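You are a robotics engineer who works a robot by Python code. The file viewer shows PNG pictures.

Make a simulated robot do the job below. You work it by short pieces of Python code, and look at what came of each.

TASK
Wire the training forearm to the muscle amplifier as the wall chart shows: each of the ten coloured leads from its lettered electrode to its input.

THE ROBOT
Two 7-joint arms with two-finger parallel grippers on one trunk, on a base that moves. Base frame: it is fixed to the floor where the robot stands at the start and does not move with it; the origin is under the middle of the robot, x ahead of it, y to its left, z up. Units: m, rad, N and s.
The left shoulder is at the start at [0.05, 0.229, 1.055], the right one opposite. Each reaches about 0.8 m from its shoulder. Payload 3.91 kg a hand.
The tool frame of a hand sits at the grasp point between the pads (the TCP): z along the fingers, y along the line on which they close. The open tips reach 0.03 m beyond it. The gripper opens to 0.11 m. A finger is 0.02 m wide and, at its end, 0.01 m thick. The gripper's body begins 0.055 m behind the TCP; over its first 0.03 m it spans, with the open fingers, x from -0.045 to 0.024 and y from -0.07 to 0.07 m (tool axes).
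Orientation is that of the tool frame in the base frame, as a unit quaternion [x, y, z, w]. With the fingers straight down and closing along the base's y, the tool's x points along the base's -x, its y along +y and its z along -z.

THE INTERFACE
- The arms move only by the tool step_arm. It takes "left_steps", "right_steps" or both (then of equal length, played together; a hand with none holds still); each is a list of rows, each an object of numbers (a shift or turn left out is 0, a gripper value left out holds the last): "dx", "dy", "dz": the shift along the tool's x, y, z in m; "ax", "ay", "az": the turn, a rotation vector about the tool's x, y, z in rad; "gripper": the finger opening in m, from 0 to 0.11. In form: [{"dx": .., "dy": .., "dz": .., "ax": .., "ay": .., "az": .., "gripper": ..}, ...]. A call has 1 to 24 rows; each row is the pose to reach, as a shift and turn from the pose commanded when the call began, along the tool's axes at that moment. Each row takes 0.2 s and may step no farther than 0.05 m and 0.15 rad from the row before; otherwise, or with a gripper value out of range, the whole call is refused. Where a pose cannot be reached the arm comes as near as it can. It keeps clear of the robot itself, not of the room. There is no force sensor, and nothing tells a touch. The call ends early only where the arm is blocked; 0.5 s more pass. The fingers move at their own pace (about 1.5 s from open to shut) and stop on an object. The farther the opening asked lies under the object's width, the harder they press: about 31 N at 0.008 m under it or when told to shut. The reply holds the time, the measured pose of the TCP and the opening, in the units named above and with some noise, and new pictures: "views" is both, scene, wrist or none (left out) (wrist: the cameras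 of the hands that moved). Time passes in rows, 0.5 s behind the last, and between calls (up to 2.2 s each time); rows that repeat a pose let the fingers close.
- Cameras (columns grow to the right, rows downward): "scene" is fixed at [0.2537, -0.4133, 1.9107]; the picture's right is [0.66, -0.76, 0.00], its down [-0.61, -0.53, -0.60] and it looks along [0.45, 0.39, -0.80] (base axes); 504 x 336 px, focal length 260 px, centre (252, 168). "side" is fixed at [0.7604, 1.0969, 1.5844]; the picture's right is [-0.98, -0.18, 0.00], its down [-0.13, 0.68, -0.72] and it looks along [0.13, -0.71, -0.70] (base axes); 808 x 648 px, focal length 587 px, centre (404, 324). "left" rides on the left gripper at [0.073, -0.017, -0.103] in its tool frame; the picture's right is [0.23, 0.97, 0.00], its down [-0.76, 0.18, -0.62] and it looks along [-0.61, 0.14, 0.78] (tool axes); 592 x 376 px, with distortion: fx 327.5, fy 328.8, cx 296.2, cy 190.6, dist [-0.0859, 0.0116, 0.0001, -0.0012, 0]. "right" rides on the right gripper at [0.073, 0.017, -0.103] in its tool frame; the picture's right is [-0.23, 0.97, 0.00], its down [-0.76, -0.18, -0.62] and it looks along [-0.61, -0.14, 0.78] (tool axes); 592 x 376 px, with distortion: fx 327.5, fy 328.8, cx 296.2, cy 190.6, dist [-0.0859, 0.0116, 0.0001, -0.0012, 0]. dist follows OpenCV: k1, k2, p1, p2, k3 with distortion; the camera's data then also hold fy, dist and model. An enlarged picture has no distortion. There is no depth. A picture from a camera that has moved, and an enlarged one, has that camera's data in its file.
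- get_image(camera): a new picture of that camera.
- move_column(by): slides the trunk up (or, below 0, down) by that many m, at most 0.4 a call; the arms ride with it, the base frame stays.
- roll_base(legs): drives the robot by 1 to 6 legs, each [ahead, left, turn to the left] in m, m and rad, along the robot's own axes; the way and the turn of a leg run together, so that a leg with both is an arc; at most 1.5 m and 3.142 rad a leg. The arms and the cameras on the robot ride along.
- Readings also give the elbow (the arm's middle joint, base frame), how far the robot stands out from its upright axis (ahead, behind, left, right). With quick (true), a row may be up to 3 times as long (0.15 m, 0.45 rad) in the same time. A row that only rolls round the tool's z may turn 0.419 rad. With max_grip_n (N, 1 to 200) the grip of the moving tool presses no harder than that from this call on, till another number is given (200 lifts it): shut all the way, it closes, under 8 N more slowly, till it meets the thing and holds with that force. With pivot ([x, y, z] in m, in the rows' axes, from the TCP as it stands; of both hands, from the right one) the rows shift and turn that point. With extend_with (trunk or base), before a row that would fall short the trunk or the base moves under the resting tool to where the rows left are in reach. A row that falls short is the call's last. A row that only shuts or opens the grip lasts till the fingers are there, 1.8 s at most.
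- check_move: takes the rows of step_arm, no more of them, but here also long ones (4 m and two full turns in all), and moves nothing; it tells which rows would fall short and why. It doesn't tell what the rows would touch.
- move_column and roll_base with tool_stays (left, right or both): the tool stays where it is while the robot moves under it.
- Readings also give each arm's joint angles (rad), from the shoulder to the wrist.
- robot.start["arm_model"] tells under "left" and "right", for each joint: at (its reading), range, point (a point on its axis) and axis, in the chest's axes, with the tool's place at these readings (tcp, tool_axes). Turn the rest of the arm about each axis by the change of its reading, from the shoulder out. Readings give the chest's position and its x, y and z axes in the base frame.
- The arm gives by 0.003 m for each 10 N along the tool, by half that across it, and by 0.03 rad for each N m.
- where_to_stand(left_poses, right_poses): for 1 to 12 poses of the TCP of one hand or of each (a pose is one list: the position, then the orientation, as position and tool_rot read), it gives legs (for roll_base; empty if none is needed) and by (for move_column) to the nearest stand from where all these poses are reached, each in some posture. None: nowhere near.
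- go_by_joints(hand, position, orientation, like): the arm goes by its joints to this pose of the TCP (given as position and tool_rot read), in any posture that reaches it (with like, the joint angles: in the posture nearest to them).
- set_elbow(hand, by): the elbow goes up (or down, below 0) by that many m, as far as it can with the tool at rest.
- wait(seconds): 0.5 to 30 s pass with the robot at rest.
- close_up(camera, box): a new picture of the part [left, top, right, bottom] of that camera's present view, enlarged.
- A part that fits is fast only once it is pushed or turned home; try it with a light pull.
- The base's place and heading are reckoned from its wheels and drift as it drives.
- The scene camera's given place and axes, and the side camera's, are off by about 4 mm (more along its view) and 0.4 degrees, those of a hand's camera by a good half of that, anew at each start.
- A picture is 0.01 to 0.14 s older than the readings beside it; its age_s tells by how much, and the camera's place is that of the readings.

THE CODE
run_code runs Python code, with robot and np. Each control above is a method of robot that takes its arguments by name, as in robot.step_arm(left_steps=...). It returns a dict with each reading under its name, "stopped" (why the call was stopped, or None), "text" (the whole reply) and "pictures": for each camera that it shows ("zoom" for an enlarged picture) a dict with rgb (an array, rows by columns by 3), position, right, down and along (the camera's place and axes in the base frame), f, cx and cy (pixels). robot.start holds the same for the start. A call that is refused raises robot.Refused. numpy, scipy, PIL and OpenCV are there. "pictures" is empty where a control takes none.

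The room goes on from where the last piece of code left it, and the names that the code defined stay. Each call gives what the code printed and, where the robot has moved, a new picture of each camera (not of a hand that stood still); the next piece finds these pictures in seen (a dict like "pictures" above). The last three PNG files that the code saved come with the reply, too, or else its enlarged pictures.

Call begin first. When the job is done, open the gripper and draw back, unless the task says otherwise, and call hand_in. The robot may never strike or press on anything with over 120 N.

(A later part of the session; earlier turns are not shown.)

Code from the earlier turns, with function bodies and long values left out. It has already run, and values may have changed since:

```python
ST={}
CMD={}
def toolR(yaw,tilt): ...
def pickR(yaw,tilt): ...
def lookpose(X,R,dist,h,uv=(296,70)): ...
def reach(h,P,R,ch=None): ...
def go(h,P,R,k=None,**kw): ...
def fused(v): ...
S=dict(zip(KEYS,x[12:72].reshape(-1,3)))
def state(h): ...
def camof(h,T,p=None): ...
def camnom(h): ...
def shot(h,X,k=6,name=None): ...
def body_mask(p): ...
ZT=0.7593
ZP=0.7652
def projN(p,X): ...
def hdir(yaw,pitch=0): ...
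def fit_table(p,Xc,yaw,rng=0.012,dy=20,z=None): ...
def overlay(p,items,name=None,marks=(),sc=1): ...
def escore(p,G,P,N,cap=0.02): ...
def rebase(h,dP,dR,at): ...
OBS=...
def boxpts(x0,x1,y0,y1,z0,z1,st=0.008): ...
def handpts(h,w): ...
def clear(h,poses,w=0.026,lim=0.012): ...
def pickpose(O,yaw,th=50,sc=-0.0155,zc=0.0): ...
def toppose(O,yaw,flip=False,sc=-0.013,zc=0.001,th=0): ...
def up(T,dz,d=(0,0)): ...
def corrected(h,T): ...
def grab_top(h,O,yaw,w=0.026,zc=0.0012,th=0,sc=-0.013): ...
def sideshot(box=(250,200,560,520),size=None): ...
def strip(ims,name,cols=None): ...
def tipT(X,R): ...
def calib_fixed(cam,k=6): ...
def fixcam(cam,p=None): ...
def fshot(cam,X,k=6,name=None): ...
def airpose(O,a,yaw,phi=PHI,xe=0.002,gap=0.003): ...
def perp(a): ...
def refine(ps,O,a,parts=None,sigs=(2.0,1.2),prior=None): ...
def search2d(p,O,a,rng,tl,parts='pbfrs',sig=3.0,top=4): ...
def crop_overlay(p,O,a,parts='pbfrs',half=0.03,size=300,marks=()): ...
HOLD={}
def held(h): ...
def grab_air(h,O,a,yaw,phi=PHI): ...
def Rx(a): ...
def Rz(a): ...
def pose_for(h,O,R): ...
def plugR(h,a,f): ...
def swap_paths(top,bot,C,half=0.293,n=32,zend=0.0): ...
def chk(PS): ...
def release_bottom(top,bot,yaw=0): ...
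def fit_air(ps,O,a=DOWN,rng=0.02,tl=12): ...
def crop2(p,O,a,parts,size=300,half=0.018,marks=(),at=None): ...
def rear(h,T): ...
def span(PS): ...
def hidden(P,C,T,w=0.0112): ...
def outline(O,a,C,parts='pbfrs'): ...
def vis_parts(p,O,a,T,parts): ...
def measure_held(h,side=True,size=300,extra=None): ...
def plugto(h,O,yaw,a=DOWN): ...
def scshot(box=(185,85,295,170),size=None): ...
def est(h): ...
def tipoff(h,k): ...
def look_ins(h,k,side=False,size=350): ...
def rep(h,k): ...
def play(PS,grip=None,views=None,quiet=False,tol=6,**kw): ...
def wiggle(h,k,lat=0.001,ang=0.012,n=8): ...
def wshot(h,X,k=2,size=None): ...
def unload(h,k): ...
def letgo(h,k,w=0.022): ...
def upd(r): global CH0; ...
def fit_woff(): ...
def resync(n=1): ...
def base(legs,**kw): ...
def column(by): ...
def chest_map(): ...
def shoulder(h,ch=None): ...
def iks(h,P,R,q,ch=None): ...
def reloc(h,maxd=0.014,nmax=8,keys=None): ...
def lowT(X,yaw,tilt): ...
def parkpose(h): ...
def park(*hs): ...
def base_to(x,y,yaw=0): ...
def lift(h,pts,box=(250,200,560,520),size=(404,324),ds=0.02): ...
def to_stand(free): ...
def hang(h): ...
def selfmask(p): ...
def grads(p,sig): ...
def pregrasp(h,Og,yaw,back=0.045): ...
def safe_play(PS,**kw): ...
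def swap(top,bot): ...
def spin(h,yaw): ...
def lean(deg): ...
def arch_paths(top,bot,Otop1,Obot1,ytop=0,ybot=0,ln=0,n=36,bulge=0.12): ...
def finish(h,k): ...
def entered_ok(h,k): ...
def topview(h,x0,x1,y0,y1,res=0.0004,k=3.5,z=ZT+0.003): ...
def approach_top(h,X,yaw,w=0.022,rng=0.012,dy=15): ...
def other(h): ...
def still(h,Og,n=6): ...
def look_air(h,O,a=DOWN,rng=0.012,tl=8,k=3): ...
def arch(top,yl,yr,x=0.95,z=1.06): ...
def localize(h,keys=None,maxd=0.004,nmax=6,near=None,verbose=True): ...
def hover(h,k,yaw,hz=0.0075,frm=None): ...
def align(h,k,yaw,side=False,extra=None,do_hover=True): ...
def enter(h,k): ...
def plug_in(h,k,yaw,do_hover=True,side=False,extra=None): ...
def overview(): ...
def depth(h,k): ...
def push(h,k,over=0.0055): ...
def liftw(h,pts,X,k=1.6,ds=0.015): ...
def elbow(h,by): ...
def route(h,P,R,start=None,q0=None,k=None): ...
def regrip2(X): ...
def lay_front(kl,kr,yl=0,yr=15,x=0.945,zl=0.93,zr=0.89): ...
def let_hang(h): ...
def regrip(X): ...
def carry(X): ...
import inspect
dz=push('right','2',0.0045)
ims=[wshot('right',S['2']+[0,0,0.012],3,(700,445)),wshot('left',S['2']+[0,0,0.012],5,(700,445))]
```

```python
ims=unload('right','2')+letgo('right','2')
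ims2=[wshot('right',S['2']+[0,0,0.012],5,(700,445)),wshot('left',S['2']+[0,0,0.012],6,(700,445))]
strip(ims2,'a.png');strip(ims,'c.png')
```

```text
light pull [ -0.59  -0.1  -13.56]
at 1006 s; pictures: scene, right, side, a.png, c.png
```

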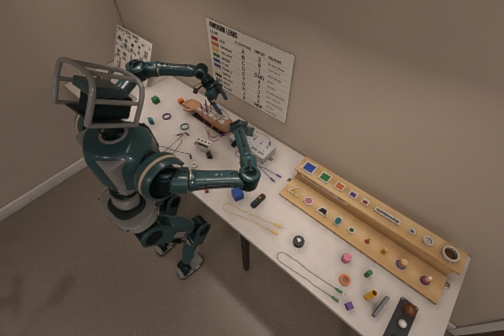

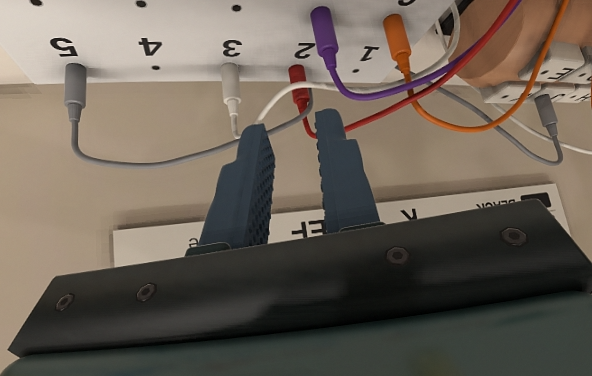

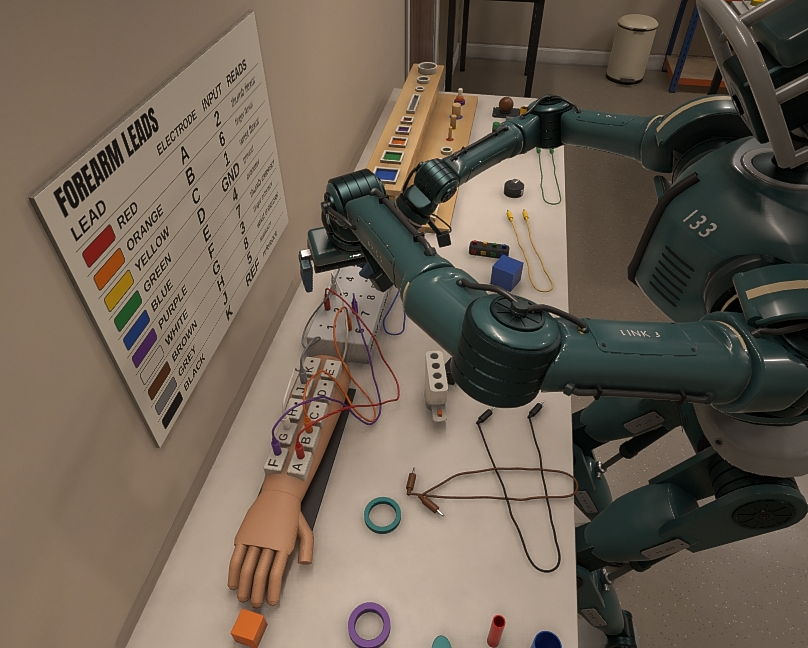

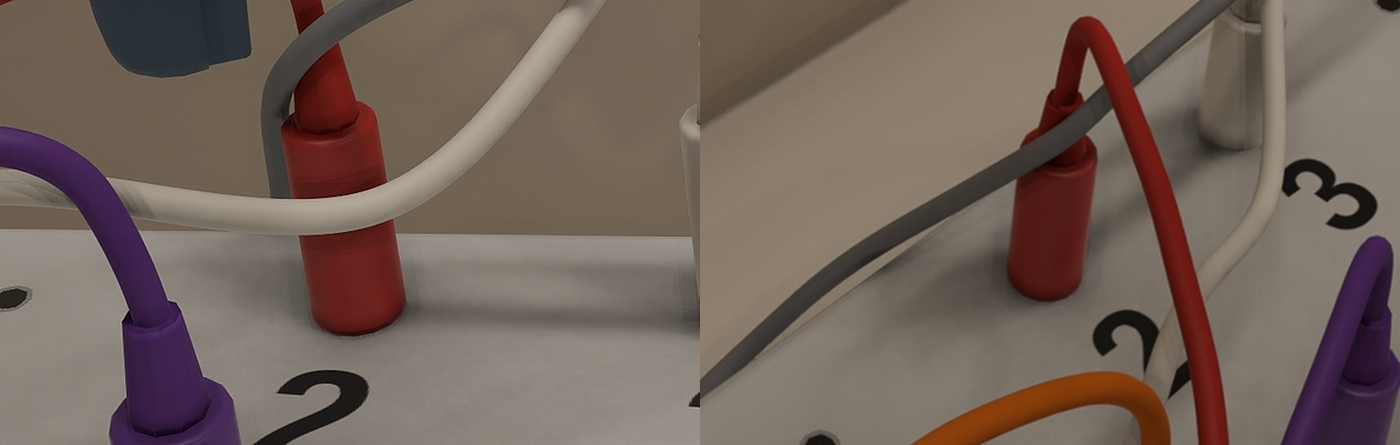

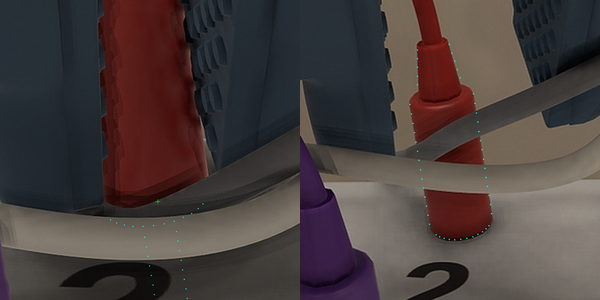

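```python
go('right',[0.85,0.12,1.03],toolR(15,35),quiet=True);overview()
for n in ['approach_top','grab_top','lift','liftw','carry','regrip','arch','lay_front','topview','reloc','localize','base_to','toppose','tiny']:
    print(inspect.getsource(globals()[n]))
```

```text
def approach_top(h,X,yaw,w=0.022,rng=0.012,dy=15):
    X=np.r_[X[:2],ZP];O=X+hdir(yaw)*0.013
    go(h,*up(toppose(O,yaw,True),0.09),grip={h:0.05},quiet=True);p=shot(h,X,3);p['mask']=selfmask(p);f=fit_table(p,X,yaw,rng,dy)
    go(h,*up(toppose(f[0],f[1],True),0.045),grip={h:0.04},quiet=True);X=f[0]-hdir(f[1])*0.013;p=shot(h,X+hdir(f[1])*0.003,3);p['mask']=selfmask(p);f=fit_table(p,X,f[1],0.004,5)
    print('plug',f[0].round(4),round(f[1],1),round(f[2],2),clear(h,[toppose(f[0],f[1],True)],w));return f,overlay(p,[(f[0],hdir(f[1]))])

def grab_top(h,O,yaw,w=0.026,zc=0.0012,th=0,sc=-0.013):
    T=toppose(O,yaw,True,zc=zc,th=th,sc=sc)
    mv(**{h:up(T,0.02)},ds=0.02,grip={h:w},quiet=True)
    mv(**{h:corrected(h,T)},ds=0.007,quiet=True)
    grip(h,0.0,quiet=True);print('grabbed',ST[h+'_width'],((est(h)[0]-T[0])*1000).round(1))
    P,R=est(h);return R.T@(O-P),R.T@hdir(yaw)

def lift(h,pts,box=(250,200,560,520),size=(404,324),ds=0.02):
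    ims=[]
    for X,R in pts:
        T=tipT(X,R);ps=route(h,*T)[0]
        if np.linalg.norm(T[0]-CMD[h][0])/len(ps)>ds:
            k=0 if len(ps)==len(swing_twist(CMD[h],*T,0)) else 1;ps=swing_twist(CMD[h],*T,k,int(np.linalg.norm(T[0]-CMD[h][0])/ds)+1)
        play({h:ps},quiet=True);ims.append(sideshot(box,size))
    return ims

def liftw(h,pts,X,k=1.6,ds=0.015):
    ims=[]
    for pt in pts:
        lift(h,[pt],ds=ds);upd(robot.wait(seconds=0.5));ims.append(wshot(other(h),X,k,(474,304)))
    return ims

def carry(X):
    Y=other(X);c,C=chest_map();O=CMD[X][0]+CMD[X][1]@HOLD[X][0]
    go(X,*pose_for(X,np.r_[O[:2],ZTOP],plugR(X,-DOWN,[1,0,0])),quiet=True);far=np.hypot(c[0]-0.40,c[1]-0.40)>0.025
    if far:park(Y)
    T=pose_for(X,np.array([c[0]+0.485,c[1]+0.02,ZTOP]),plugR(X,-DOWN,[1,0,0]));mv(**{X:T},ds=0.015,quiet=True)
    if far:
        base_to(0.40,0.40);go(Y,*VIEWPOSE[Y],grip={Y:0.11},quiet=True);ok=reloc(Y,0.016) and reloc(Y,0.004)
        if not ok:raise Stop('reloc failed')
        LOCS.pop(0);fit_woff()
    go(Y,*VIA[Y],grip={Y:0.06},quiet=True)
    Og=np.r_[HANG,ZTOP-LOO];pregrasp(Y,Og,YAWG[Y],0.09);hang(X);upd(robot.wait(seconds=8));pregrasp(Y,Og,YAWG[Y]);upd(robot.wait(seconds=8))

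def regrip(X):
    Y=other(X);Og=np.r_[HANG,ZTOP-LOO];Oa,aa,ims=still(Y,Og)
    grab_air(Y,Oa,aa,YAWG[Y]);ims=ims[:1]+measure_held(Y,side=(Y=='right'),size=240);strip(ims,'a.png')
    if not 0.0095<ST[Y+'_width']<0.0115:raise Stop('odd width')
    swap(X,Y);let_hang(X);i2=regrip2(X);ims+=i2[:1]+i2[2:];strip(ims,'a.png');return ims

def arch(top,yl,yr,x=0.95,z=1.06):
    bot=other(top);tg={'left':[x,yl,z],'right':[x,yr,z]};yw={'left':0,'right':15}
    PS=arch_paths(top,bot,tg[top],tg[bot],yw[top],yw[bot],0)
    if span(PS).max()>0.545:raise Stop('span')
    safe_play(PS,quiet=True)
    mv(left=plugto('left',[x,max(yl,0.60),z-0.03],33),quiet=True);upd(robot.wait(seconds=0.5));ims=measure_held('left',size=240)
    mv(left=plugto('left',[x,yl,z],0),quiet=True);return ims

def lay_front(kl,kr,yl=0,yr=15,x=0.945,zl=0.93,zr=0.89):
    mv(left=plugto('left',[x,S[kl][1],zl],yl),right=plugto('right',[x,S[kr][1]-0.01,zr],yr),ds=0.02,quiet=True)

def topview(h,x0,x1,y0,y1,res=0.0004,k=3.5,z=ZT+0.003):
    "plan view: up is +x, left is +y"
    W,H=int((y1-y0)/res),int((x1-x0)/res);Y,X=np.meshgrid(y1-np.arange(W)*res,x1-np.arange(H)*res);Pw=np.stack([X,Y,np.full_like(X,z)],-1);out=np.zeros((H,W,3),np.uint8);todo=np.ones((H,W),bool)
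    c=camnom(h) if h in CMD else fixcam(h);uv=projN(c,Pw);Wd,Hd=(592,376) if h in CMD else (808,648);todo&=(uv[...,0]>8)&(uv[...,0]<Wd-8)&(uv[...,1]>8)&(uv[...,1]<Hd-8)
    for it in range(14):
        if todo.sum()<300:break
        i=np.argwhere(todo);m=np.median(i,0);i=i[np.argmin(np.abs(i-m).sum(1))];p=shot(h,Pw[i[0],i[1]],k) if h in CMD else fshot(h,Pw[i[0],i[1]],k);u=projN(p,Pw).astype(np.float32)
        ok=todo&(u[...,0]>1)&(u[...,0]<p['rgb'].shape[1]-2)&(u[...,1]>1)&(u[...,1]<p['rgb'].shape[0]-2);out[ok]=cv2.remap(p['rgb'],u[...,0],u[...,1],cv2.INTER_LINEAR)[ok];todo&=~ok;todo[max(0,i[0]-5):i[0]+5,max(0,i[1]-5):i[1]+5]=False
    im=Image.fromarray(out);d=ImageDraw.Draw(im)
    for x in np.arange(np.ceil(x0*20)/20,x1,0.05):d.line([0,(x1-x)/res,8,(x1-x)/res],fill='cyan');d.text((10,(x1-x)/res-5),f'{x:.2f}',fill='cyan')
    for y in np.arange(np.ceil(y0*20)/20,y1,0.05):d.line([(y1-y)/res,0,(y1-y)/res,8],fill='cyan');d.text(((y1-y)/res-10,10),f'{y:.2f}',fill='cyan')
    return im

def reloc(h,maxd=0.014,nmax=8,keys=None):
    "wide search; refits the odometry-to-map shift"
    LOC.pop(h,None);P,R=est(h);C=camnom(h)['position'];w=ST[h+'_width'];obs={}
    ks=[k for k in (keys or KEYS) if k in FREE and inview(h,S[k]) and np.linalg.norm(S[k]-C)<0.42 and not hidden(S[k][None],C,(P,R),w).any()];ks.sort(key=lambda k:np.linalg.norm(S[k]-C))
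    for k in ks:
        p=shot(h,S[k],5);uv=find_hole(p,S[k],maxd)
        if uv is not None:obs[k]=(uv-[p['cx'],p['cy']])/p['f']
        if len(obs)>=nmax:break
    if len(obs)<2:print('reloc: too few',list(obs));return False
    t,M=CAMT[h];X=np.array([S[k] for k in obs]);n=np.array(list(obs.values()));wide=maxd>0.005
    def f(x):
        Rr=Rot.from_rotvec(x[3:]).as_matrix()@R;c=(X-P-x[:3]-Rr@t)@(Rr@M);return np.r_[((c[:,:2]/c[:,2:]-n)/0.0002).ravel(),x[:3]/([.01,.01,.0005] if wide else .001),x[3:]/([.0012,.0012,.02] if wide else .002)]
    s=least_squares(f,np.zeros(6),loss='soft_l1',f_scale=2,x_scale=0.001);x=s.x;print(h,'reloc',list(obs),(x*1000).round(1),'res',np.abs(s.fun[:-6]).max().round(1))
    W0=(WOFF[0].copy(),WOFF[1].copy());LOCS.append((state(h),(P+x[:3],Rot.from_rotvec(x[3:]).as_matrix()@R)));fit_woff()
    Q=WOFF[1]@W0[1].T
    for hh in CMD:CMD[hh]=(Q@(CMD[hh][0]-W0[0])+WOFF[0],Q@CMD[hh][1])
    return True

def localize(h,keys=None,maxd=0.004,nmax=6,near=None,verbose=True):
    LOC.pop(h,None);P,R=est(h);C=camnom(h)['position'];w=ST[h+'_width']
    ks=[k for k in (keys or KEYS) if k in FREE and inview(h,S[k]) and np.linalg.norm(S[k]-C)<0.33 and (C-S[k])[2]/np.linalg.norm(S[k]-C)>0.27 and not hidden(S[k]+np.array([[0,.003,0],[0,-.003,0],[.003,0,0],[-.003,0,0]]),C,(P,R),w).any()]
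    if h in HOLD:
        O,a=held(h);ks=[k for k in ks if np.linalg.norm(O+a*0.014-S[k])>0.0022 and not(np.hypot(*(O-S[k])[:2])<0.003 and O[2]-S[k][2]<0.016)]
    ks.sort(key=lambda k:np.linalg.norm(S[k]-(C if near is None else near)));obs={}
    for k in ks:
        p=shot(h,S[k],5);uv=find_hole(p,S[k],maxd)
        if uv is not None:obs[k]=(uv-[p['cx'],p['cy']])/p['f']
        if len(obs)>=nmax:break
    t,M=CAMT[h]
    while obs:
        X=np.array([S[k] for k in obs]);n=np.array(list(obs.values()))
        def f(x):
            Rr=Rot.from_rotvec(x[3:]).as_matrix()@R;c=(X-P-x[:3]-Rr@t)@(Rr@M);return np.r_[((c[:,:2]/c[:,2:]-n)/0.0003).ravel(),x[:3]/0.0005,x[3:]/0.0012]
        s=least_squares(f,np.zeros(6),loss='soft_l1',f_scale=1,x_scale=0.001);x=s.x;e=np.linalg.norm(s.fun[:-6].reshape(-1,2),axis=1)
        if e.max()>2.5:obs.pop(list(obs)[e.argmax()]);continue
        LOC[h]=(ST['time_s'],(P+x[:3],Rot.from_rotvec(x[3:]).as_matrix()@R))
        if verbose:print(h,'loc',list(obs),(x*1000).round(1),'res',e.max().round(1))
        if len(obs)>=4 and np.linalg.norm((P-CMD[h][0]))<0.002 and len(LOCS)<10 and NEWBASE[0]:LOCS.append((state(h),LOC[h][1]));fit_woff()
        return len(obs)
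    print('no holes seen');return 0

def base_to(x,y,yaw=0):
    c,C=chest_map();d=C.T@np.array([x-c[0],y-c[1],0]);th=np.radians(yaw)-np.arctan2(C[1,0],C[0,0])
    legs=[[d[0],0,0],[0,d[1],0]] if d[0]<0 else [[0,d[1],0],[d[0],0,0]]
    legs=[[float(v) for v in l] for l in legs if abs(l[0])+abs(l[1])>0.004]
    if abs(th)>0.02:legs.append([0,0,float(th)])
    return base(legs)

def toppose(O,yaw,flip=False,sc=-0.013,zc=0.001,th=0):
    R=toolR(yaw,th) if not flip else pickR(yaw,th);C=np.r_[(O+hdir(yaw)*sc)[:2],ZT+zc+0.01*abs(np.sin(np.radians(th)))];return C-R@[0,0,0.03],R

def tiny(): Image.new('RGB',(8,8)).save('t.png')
at 1017 s; pictures: scene, right, left, side, b.png
```

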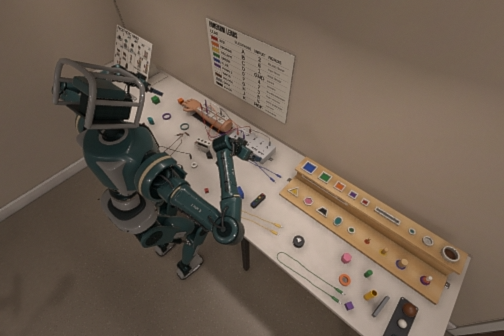

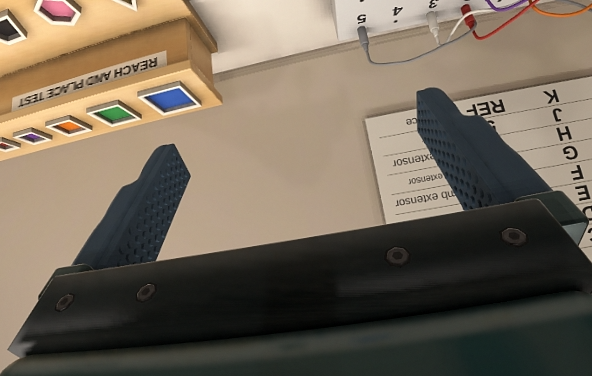

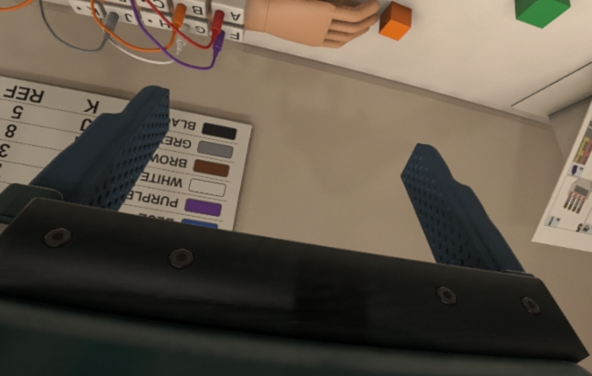

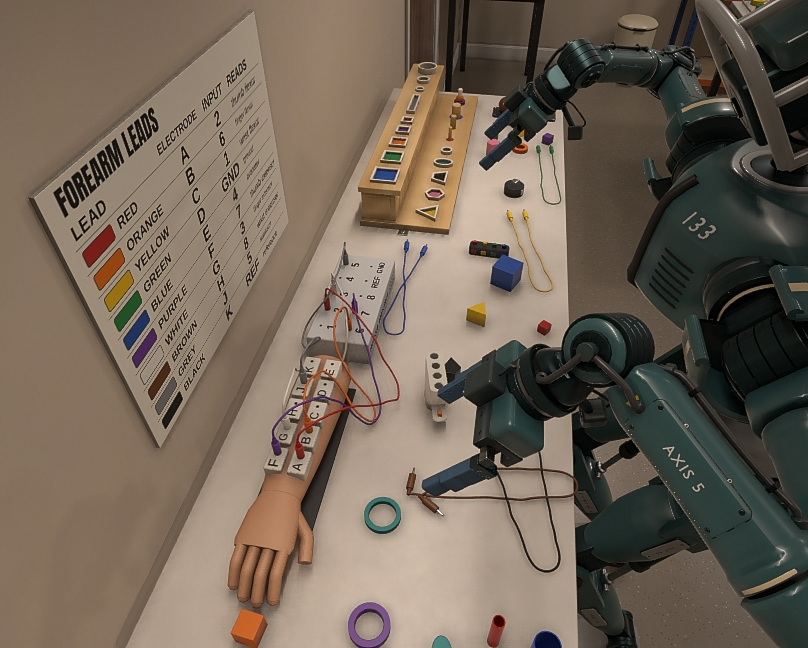

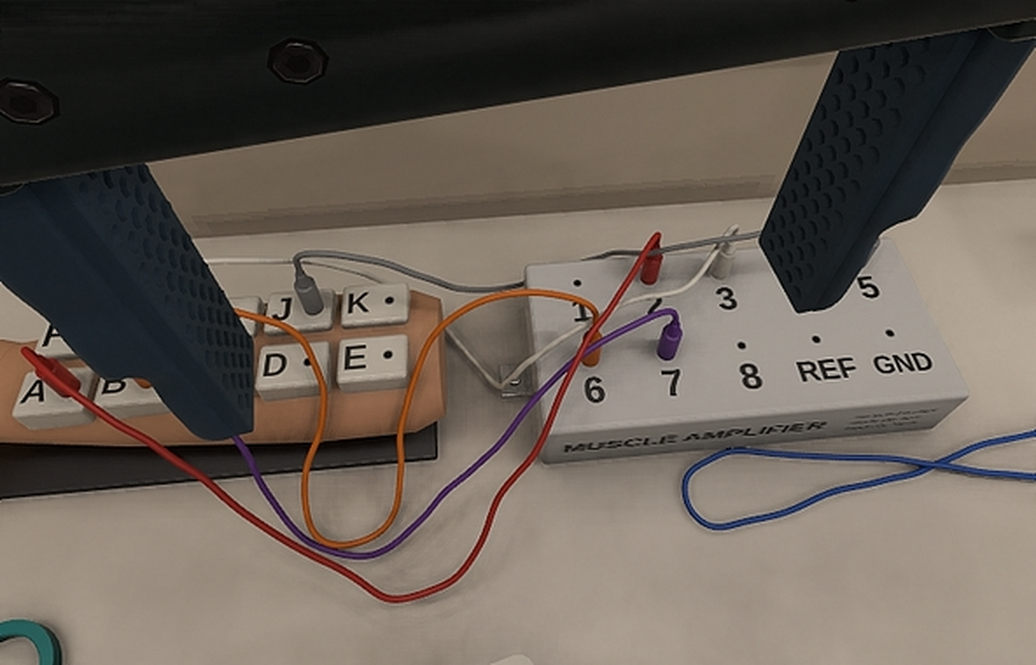

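```python
r=base_to(0.15,0.50)
print(chest_map()[0])
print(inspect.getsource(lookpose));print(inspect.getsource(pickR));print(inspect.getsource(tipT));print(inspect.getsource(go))
X=np.array([0.72,0.58,ZT])
go('right',*lookpose(X,pickR(0,0),0.36,'right',(296,110)),grip={'right':0.11},quiet=True)
topview('right',0.57,0.92,0.36,0.80,0.0004,3).save('a.png')
```

```text
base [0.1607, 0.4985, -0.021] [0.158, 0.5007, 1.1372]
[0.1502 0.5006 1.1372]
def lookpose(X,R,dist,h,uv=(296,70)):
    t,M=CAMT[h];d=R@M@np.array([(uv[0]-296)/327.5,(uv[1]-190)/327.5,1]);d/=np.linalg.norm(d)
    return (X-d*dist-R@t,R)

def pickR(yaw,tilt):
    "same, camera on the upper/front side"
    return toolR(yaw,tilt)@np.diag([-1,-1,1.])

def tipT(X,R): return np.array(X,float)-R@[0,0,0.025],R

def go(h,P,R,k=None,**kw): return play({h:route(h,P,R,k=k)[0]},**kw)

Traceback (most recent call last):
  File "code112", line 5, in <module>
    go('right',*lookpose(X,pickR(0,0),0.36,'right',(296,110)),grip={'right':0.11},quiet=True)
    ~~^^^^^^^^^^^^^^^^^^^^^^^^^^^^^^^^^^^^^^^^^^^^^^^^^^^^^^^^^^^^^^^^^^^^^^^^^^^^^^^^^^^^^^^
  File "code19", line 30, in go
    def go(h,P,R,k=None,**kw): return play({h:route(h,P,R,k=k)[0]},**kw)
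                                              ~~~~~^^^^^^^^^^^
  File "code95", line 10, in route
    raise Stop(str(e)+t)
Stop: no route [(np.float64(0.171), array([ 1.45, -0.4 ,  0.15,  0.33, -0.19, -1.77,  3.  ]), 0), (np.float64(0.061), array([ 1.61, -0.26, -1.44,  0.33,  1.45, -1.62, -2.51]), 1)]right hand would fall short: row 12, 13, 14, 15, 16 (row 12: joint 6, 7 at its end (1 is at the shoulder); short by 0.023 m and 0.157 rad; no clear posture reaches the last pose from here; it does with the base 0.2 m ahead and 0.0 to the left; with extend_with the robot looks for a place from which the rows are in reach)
at 1020 s; pictures: scene, right, left, side
```

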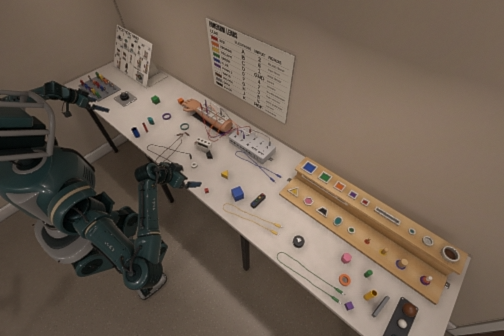

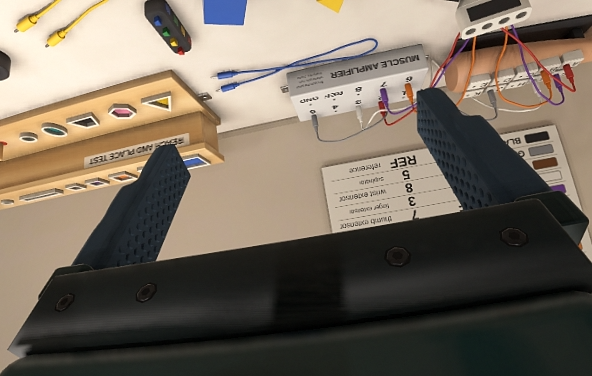

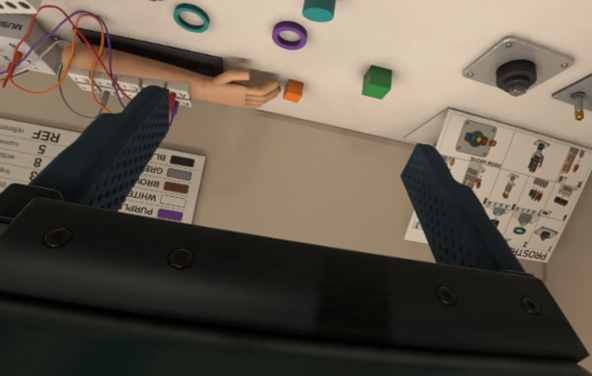

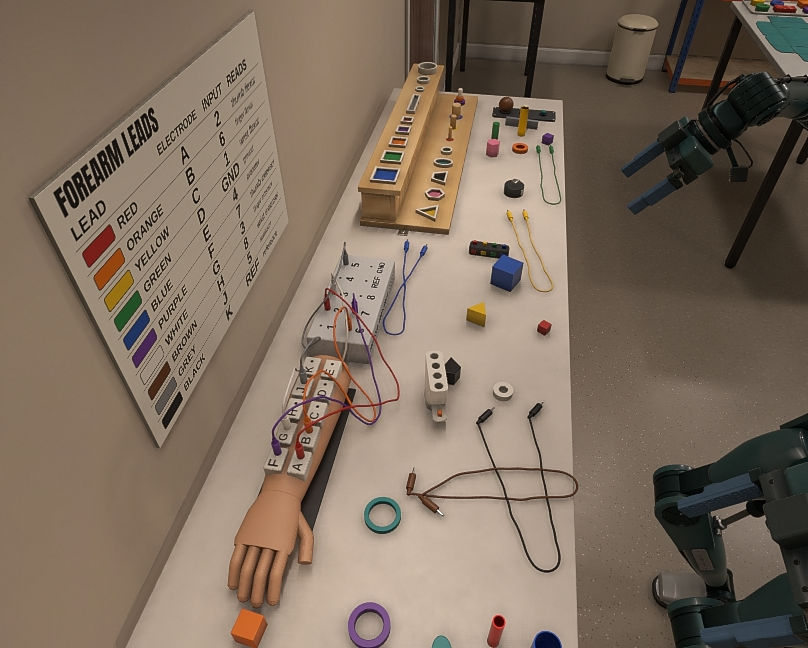

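```python
X=np.array([0.72,0.57,ZT])
go('right',*lookpose(X,toolR(25,0),0.33,'right',(296,110)),grip={'right':0.11},quiet=True)
topview('right',0.57,0.92,0.36,0.80,0.0004,3).save('a.png')
```

```text
at 1024 s; pictures: scene, right, side, a.png
```

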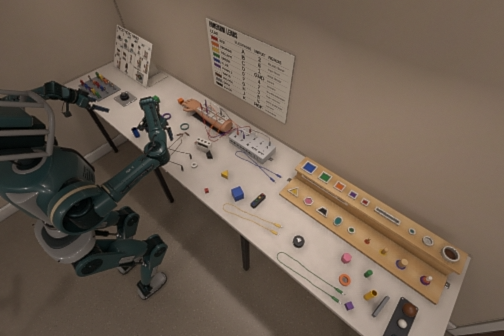

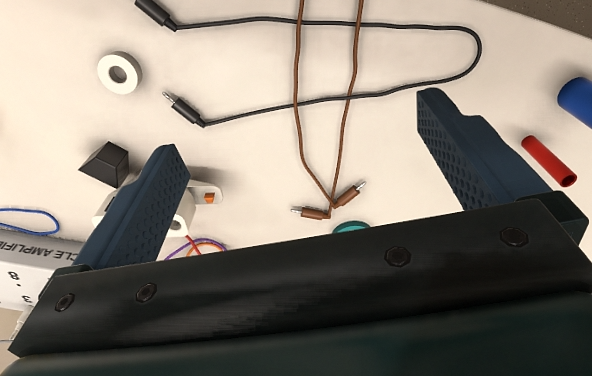

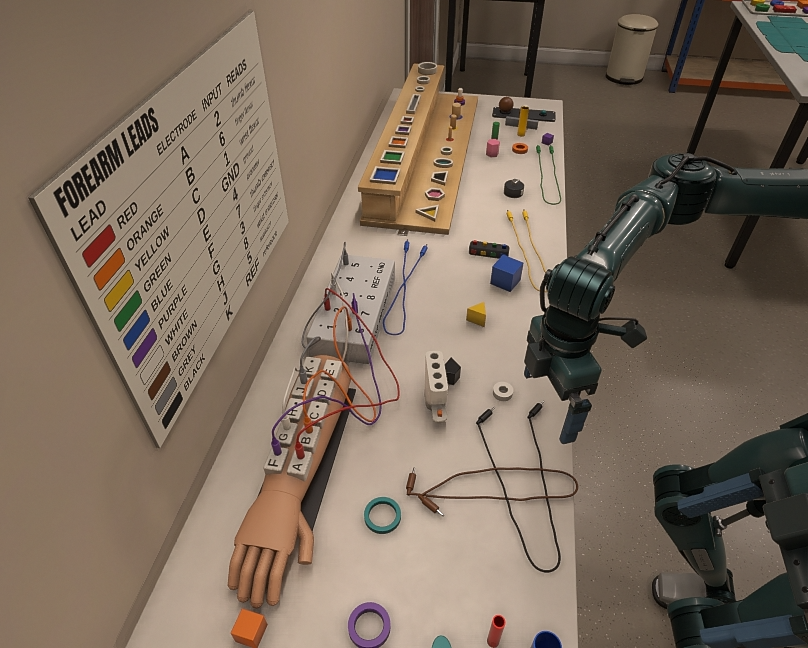

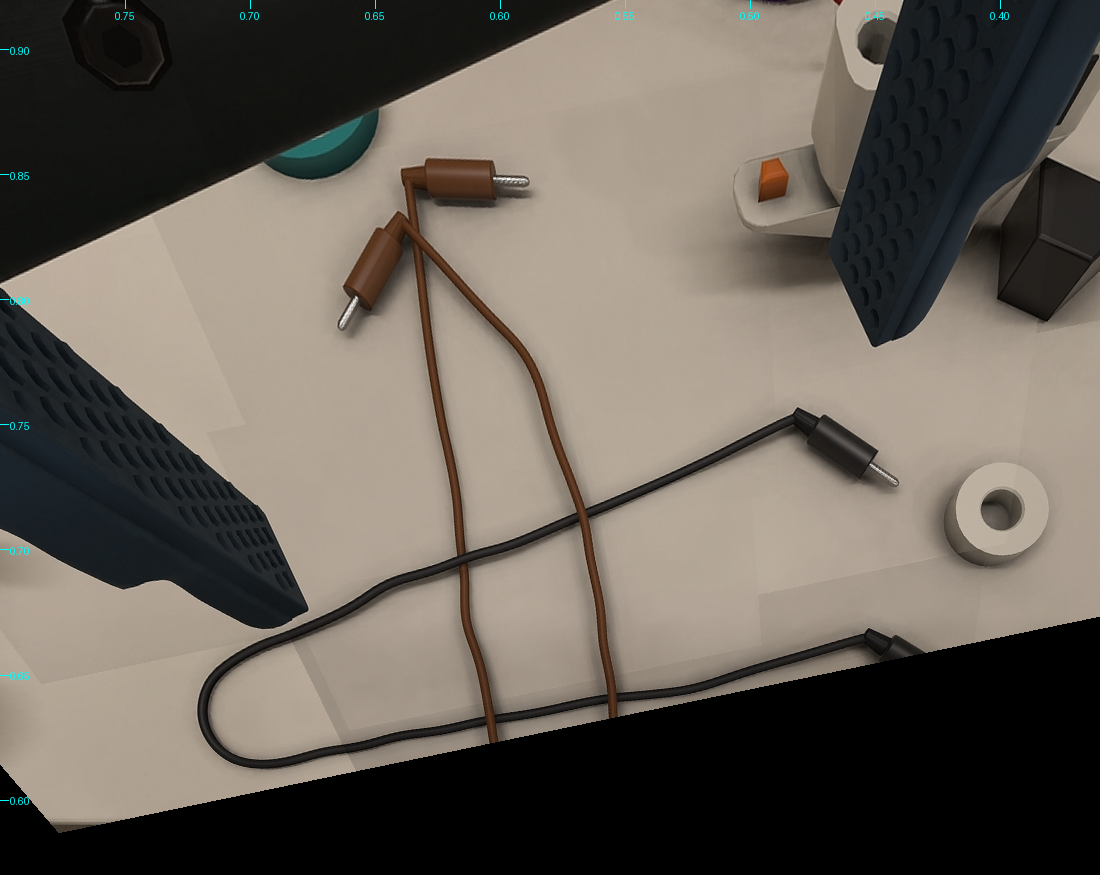

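```python
park('right')
print(OBS)
xy=np.array([0.8125,0.651]);hd=152
O=np.r_[xy,ZP]+hdir(hd)*0.013
print(reach('left',*toppose(O,hd,True)),reach('left',*up(toppose(O,hd,True),0.09)))
for X,R in [([0.79,0.63,0.86],pickR(130,0)),([0.72,0.59,1.0],pickR(80,30)),([0.66,0.58,1.12],pickR(40,60)),([0.68,0.6,1.25],pickR(0,90)),([0.72,0.6,1.45],pickR(0,90))]:print(reach('left',*tipT(X,R)))
```

```text
{'amp': (0.963, 1.085, 0.122, 0.382, 0.816), 'arm': (0.975, 1.075, 0.42, 0.7, 0.849), 'armbase': (0.955, 1.09, 0.44, 0.72, 0.77), 'hand': (0.955, 1.09, 0.7, 0.84, 0.82), 'white': (0.803, 0.852, 0.385, 0.495, 0.838), 'lever': (0.795, 0.83, 0.49, 0.525, 0.8), 'blk': (0.828, 0.882, 0.303, 0.362, 0.792), 'ytri': (0.755, 0.8, 0.195, 0.245, 0.795), 'cube': (0.69, 0.76, 0.055, 0.13, 0.81), 'remote': (0.725, 0.815, -0.035, 0.015, 0.79), 'tape': (0.692, 0.728, 0.388, 0.424, 0.773), 'redc': (0.628, 0.656, 0.212, 0.24, 0.78), 'ring': (0.848, 0.902, 0.65, 0.705, 0.771), 'pring': (0.832, 0.885, 0.805, 0.86, 0.771), 'puck': (0.7, 0.755, -0.31, -0.255, 0.8), 'tray': (0.865, 1.13, -0.9, -0.06, 0.8), 'tray2': (0.98, 1.13, -0.9, -0.06, 0.87), 'rtube': (0.68, 0.705, 0.805, 0.835, 0.815), 'btube': (0.61, 0.65, 0.795, 0.84, 0.815), 'oring': (0.69, 0.74, -0.54, -0.49, 0.775), 'pcube': (0.62, 0.66, -0.61, -0.57, 0.785), 'wall': (1.165, 1.5, -2, 2, 2.0)}
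0.6330056729949279 0.6169381160904236
0.5973754889143807
0.5564155790750145
0.4225211597187944
0.3122322606168984
0.452997845091133
at 1028 s; pictures: scene, right, side
```

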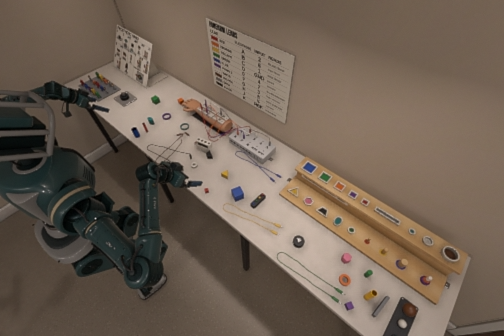

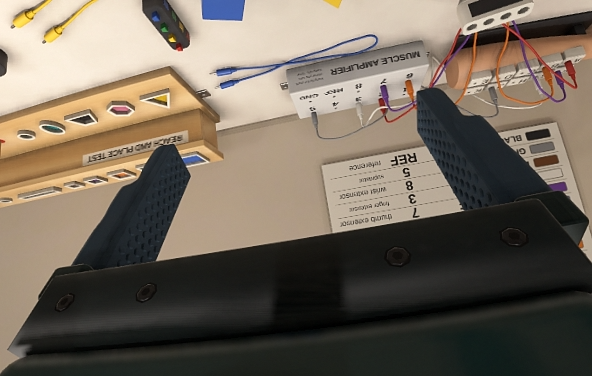

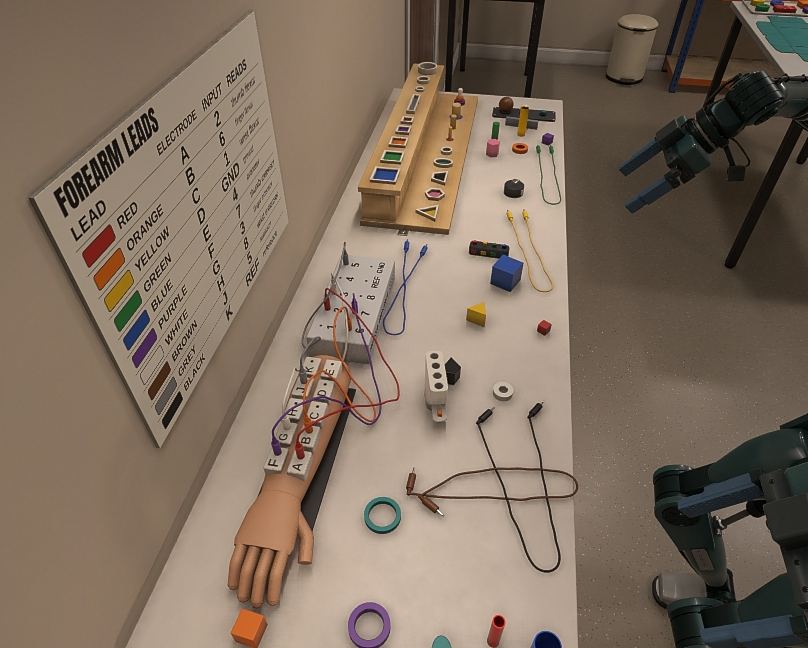

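```python
base_to(0.215,0.45)
print(reach('left',*toppose(O,hd,True)))
f,im=approach_top('left',xy,hd,w=0.024);im.save('a.png')
```

```text
base [0.2192, 0.4458, -0.019] [0.2208, 0.4485, 1.1356]
0.5692658128185202
plug [0.7987 0.6548 0.7652] 151.2 0.69 {}
at 1034 s; pictures: scene, right, left, side, a.png
```

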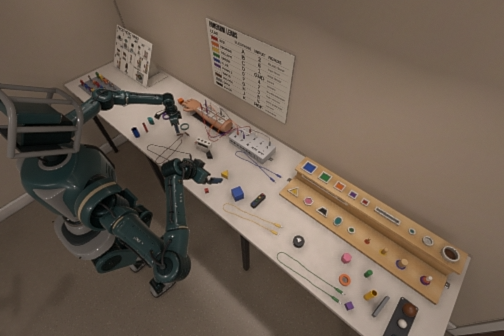

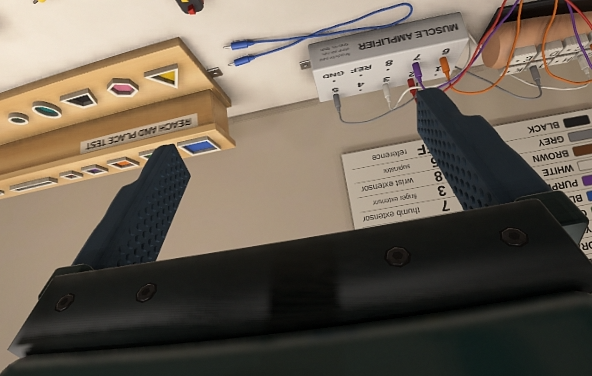

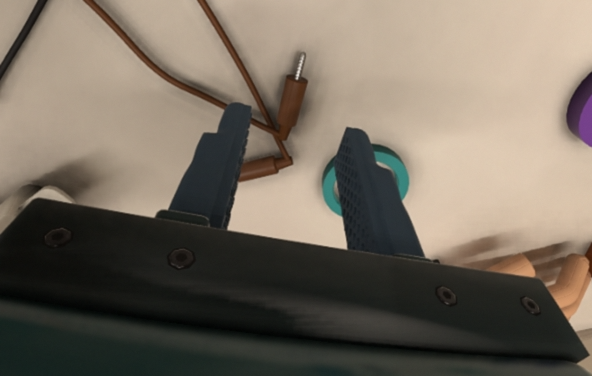

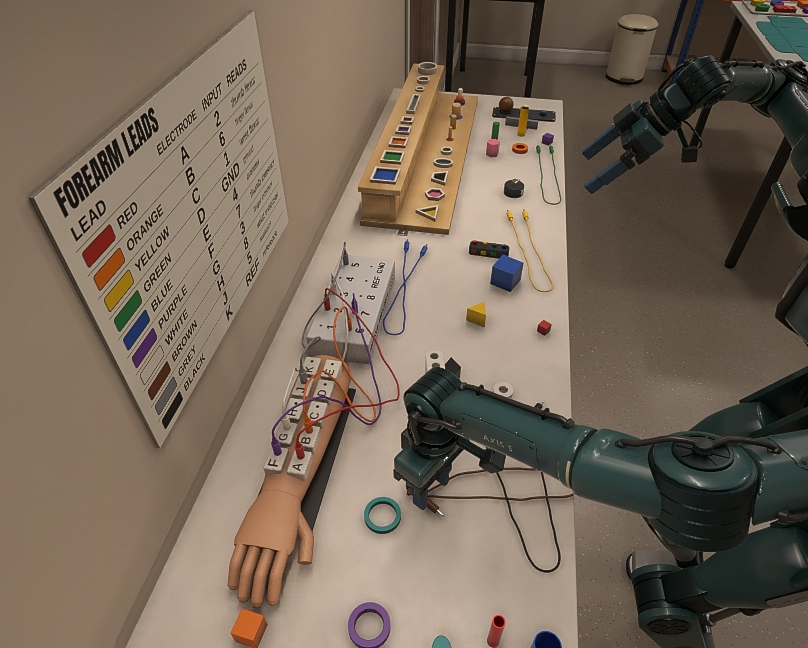

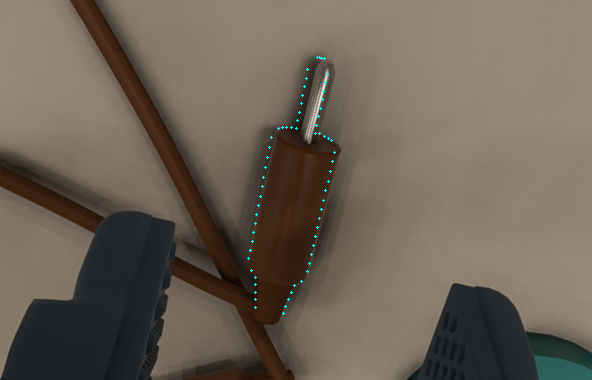

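```python
Oq=f[0]+np.cross([0,0,1],hdir(f[1]))*-0.0005
HOLD['left']=grab_top('left',Oq,f[1],w=0.02,zc=0.0034,sc=-0.010)
ims=lift('left',[([0.80,0.645,0.80],pickR(151,0))],box=(360,380,600,600),size=(480,440))
ims.append(wshot('left',est('left')[0]+est('left')[1]@[0,0,0.03],2,(690,440)));strip(ims,'a.png');print(ST['left_width'])
```

```text
grabbed 0.0106 [ 0.5 -1.4  1.1]
0.0106
at 1037 s; pictures: scene, left, side, a.png
```

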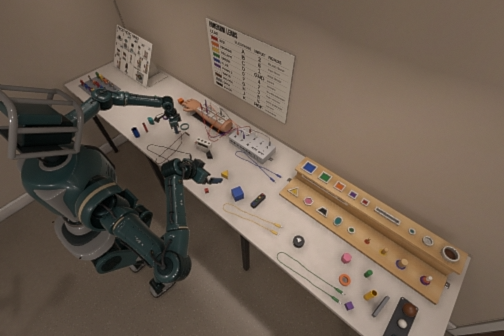

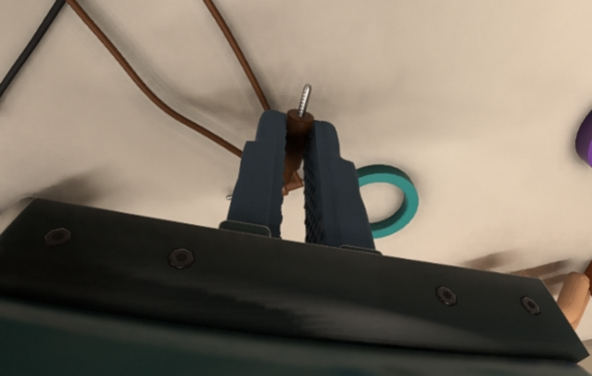

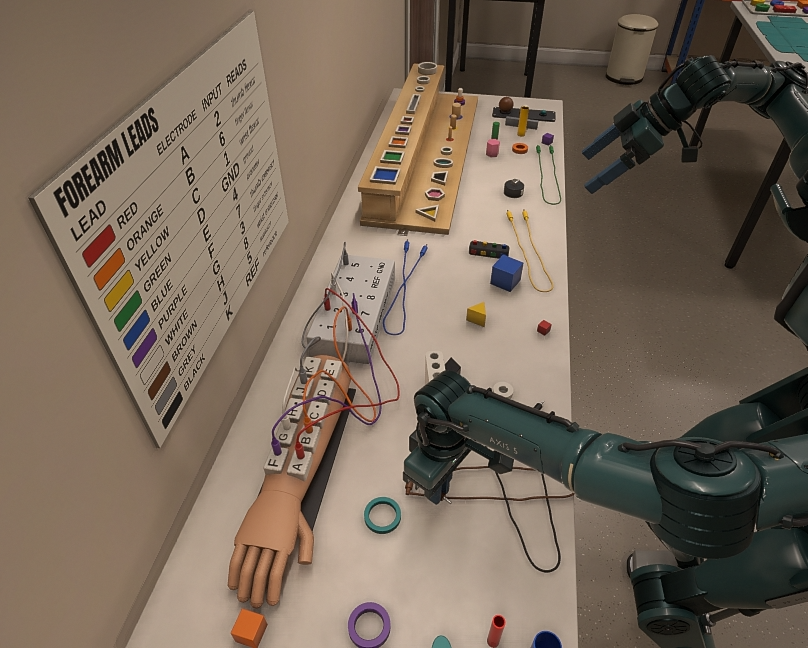

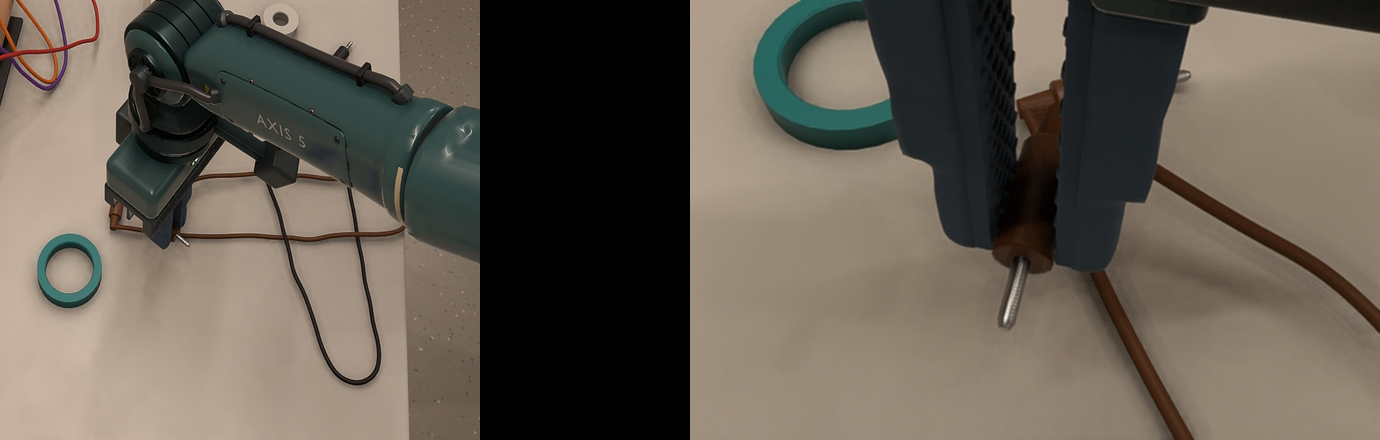

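```python
Xw=np.array([0.72,0.60,0.80])
go('right',*lookpose(Xw,toolR(60,20),0.42,'right',(296,105)),grip={'right':0.11},quiet=True);print(CMD['right'][0])
ims=liftw('left',[([0.79,0.61,0.87],pickR(120,0)),([0.765,0.595,0.95],pickR(80,20)),([0.745,0.595,1.02],pickR(45,45)),([0.735,0.605,1.08],pickR(20,60))],Xw,1.5)
strip(ims,'a.png',2)
```

```text
[0.6092 0.45   1.0319]
at 1049 s; pictures: scene, right, left, side, a.png
```

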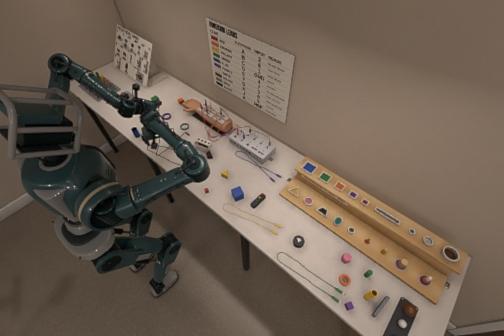

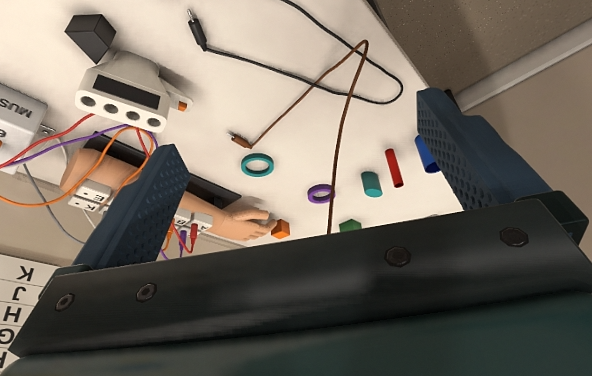

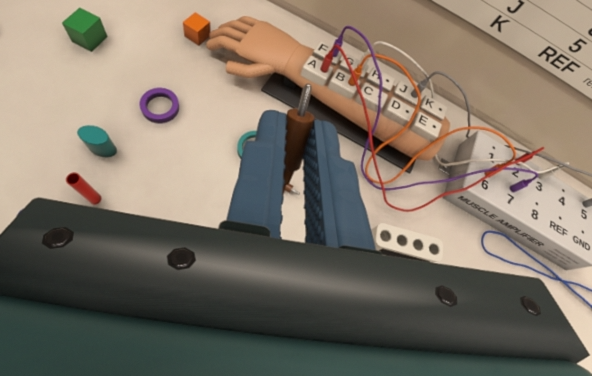

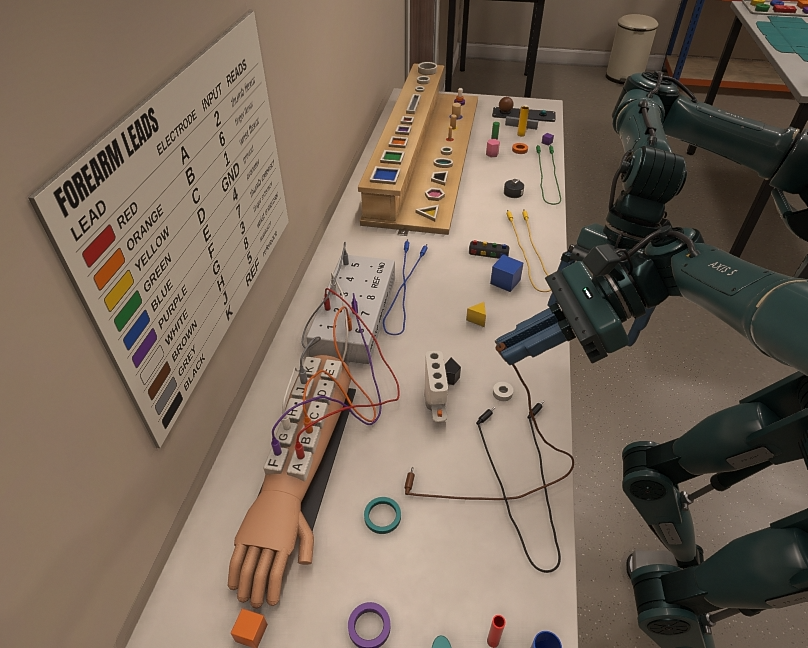

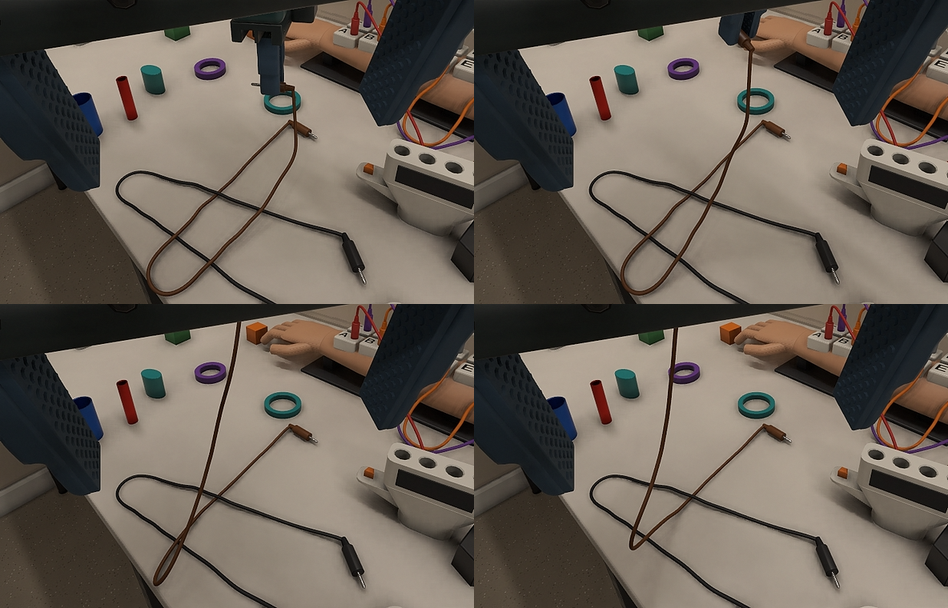

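```python
ims=liftw('left',[([0.72,0.61,1.14],pickR(10,60)),([0.705,0.615,1.19],pickR(0,60)),([0.695,0.615,1.24],pickR(0,62)),([0.69,0.615,1.28],pickR(0,65))],Xw,1.5,ds=0.01)
strip(ims,'a.png',2)
```

```text
at 1058 s; pictures: scene, left, side, a.png
```

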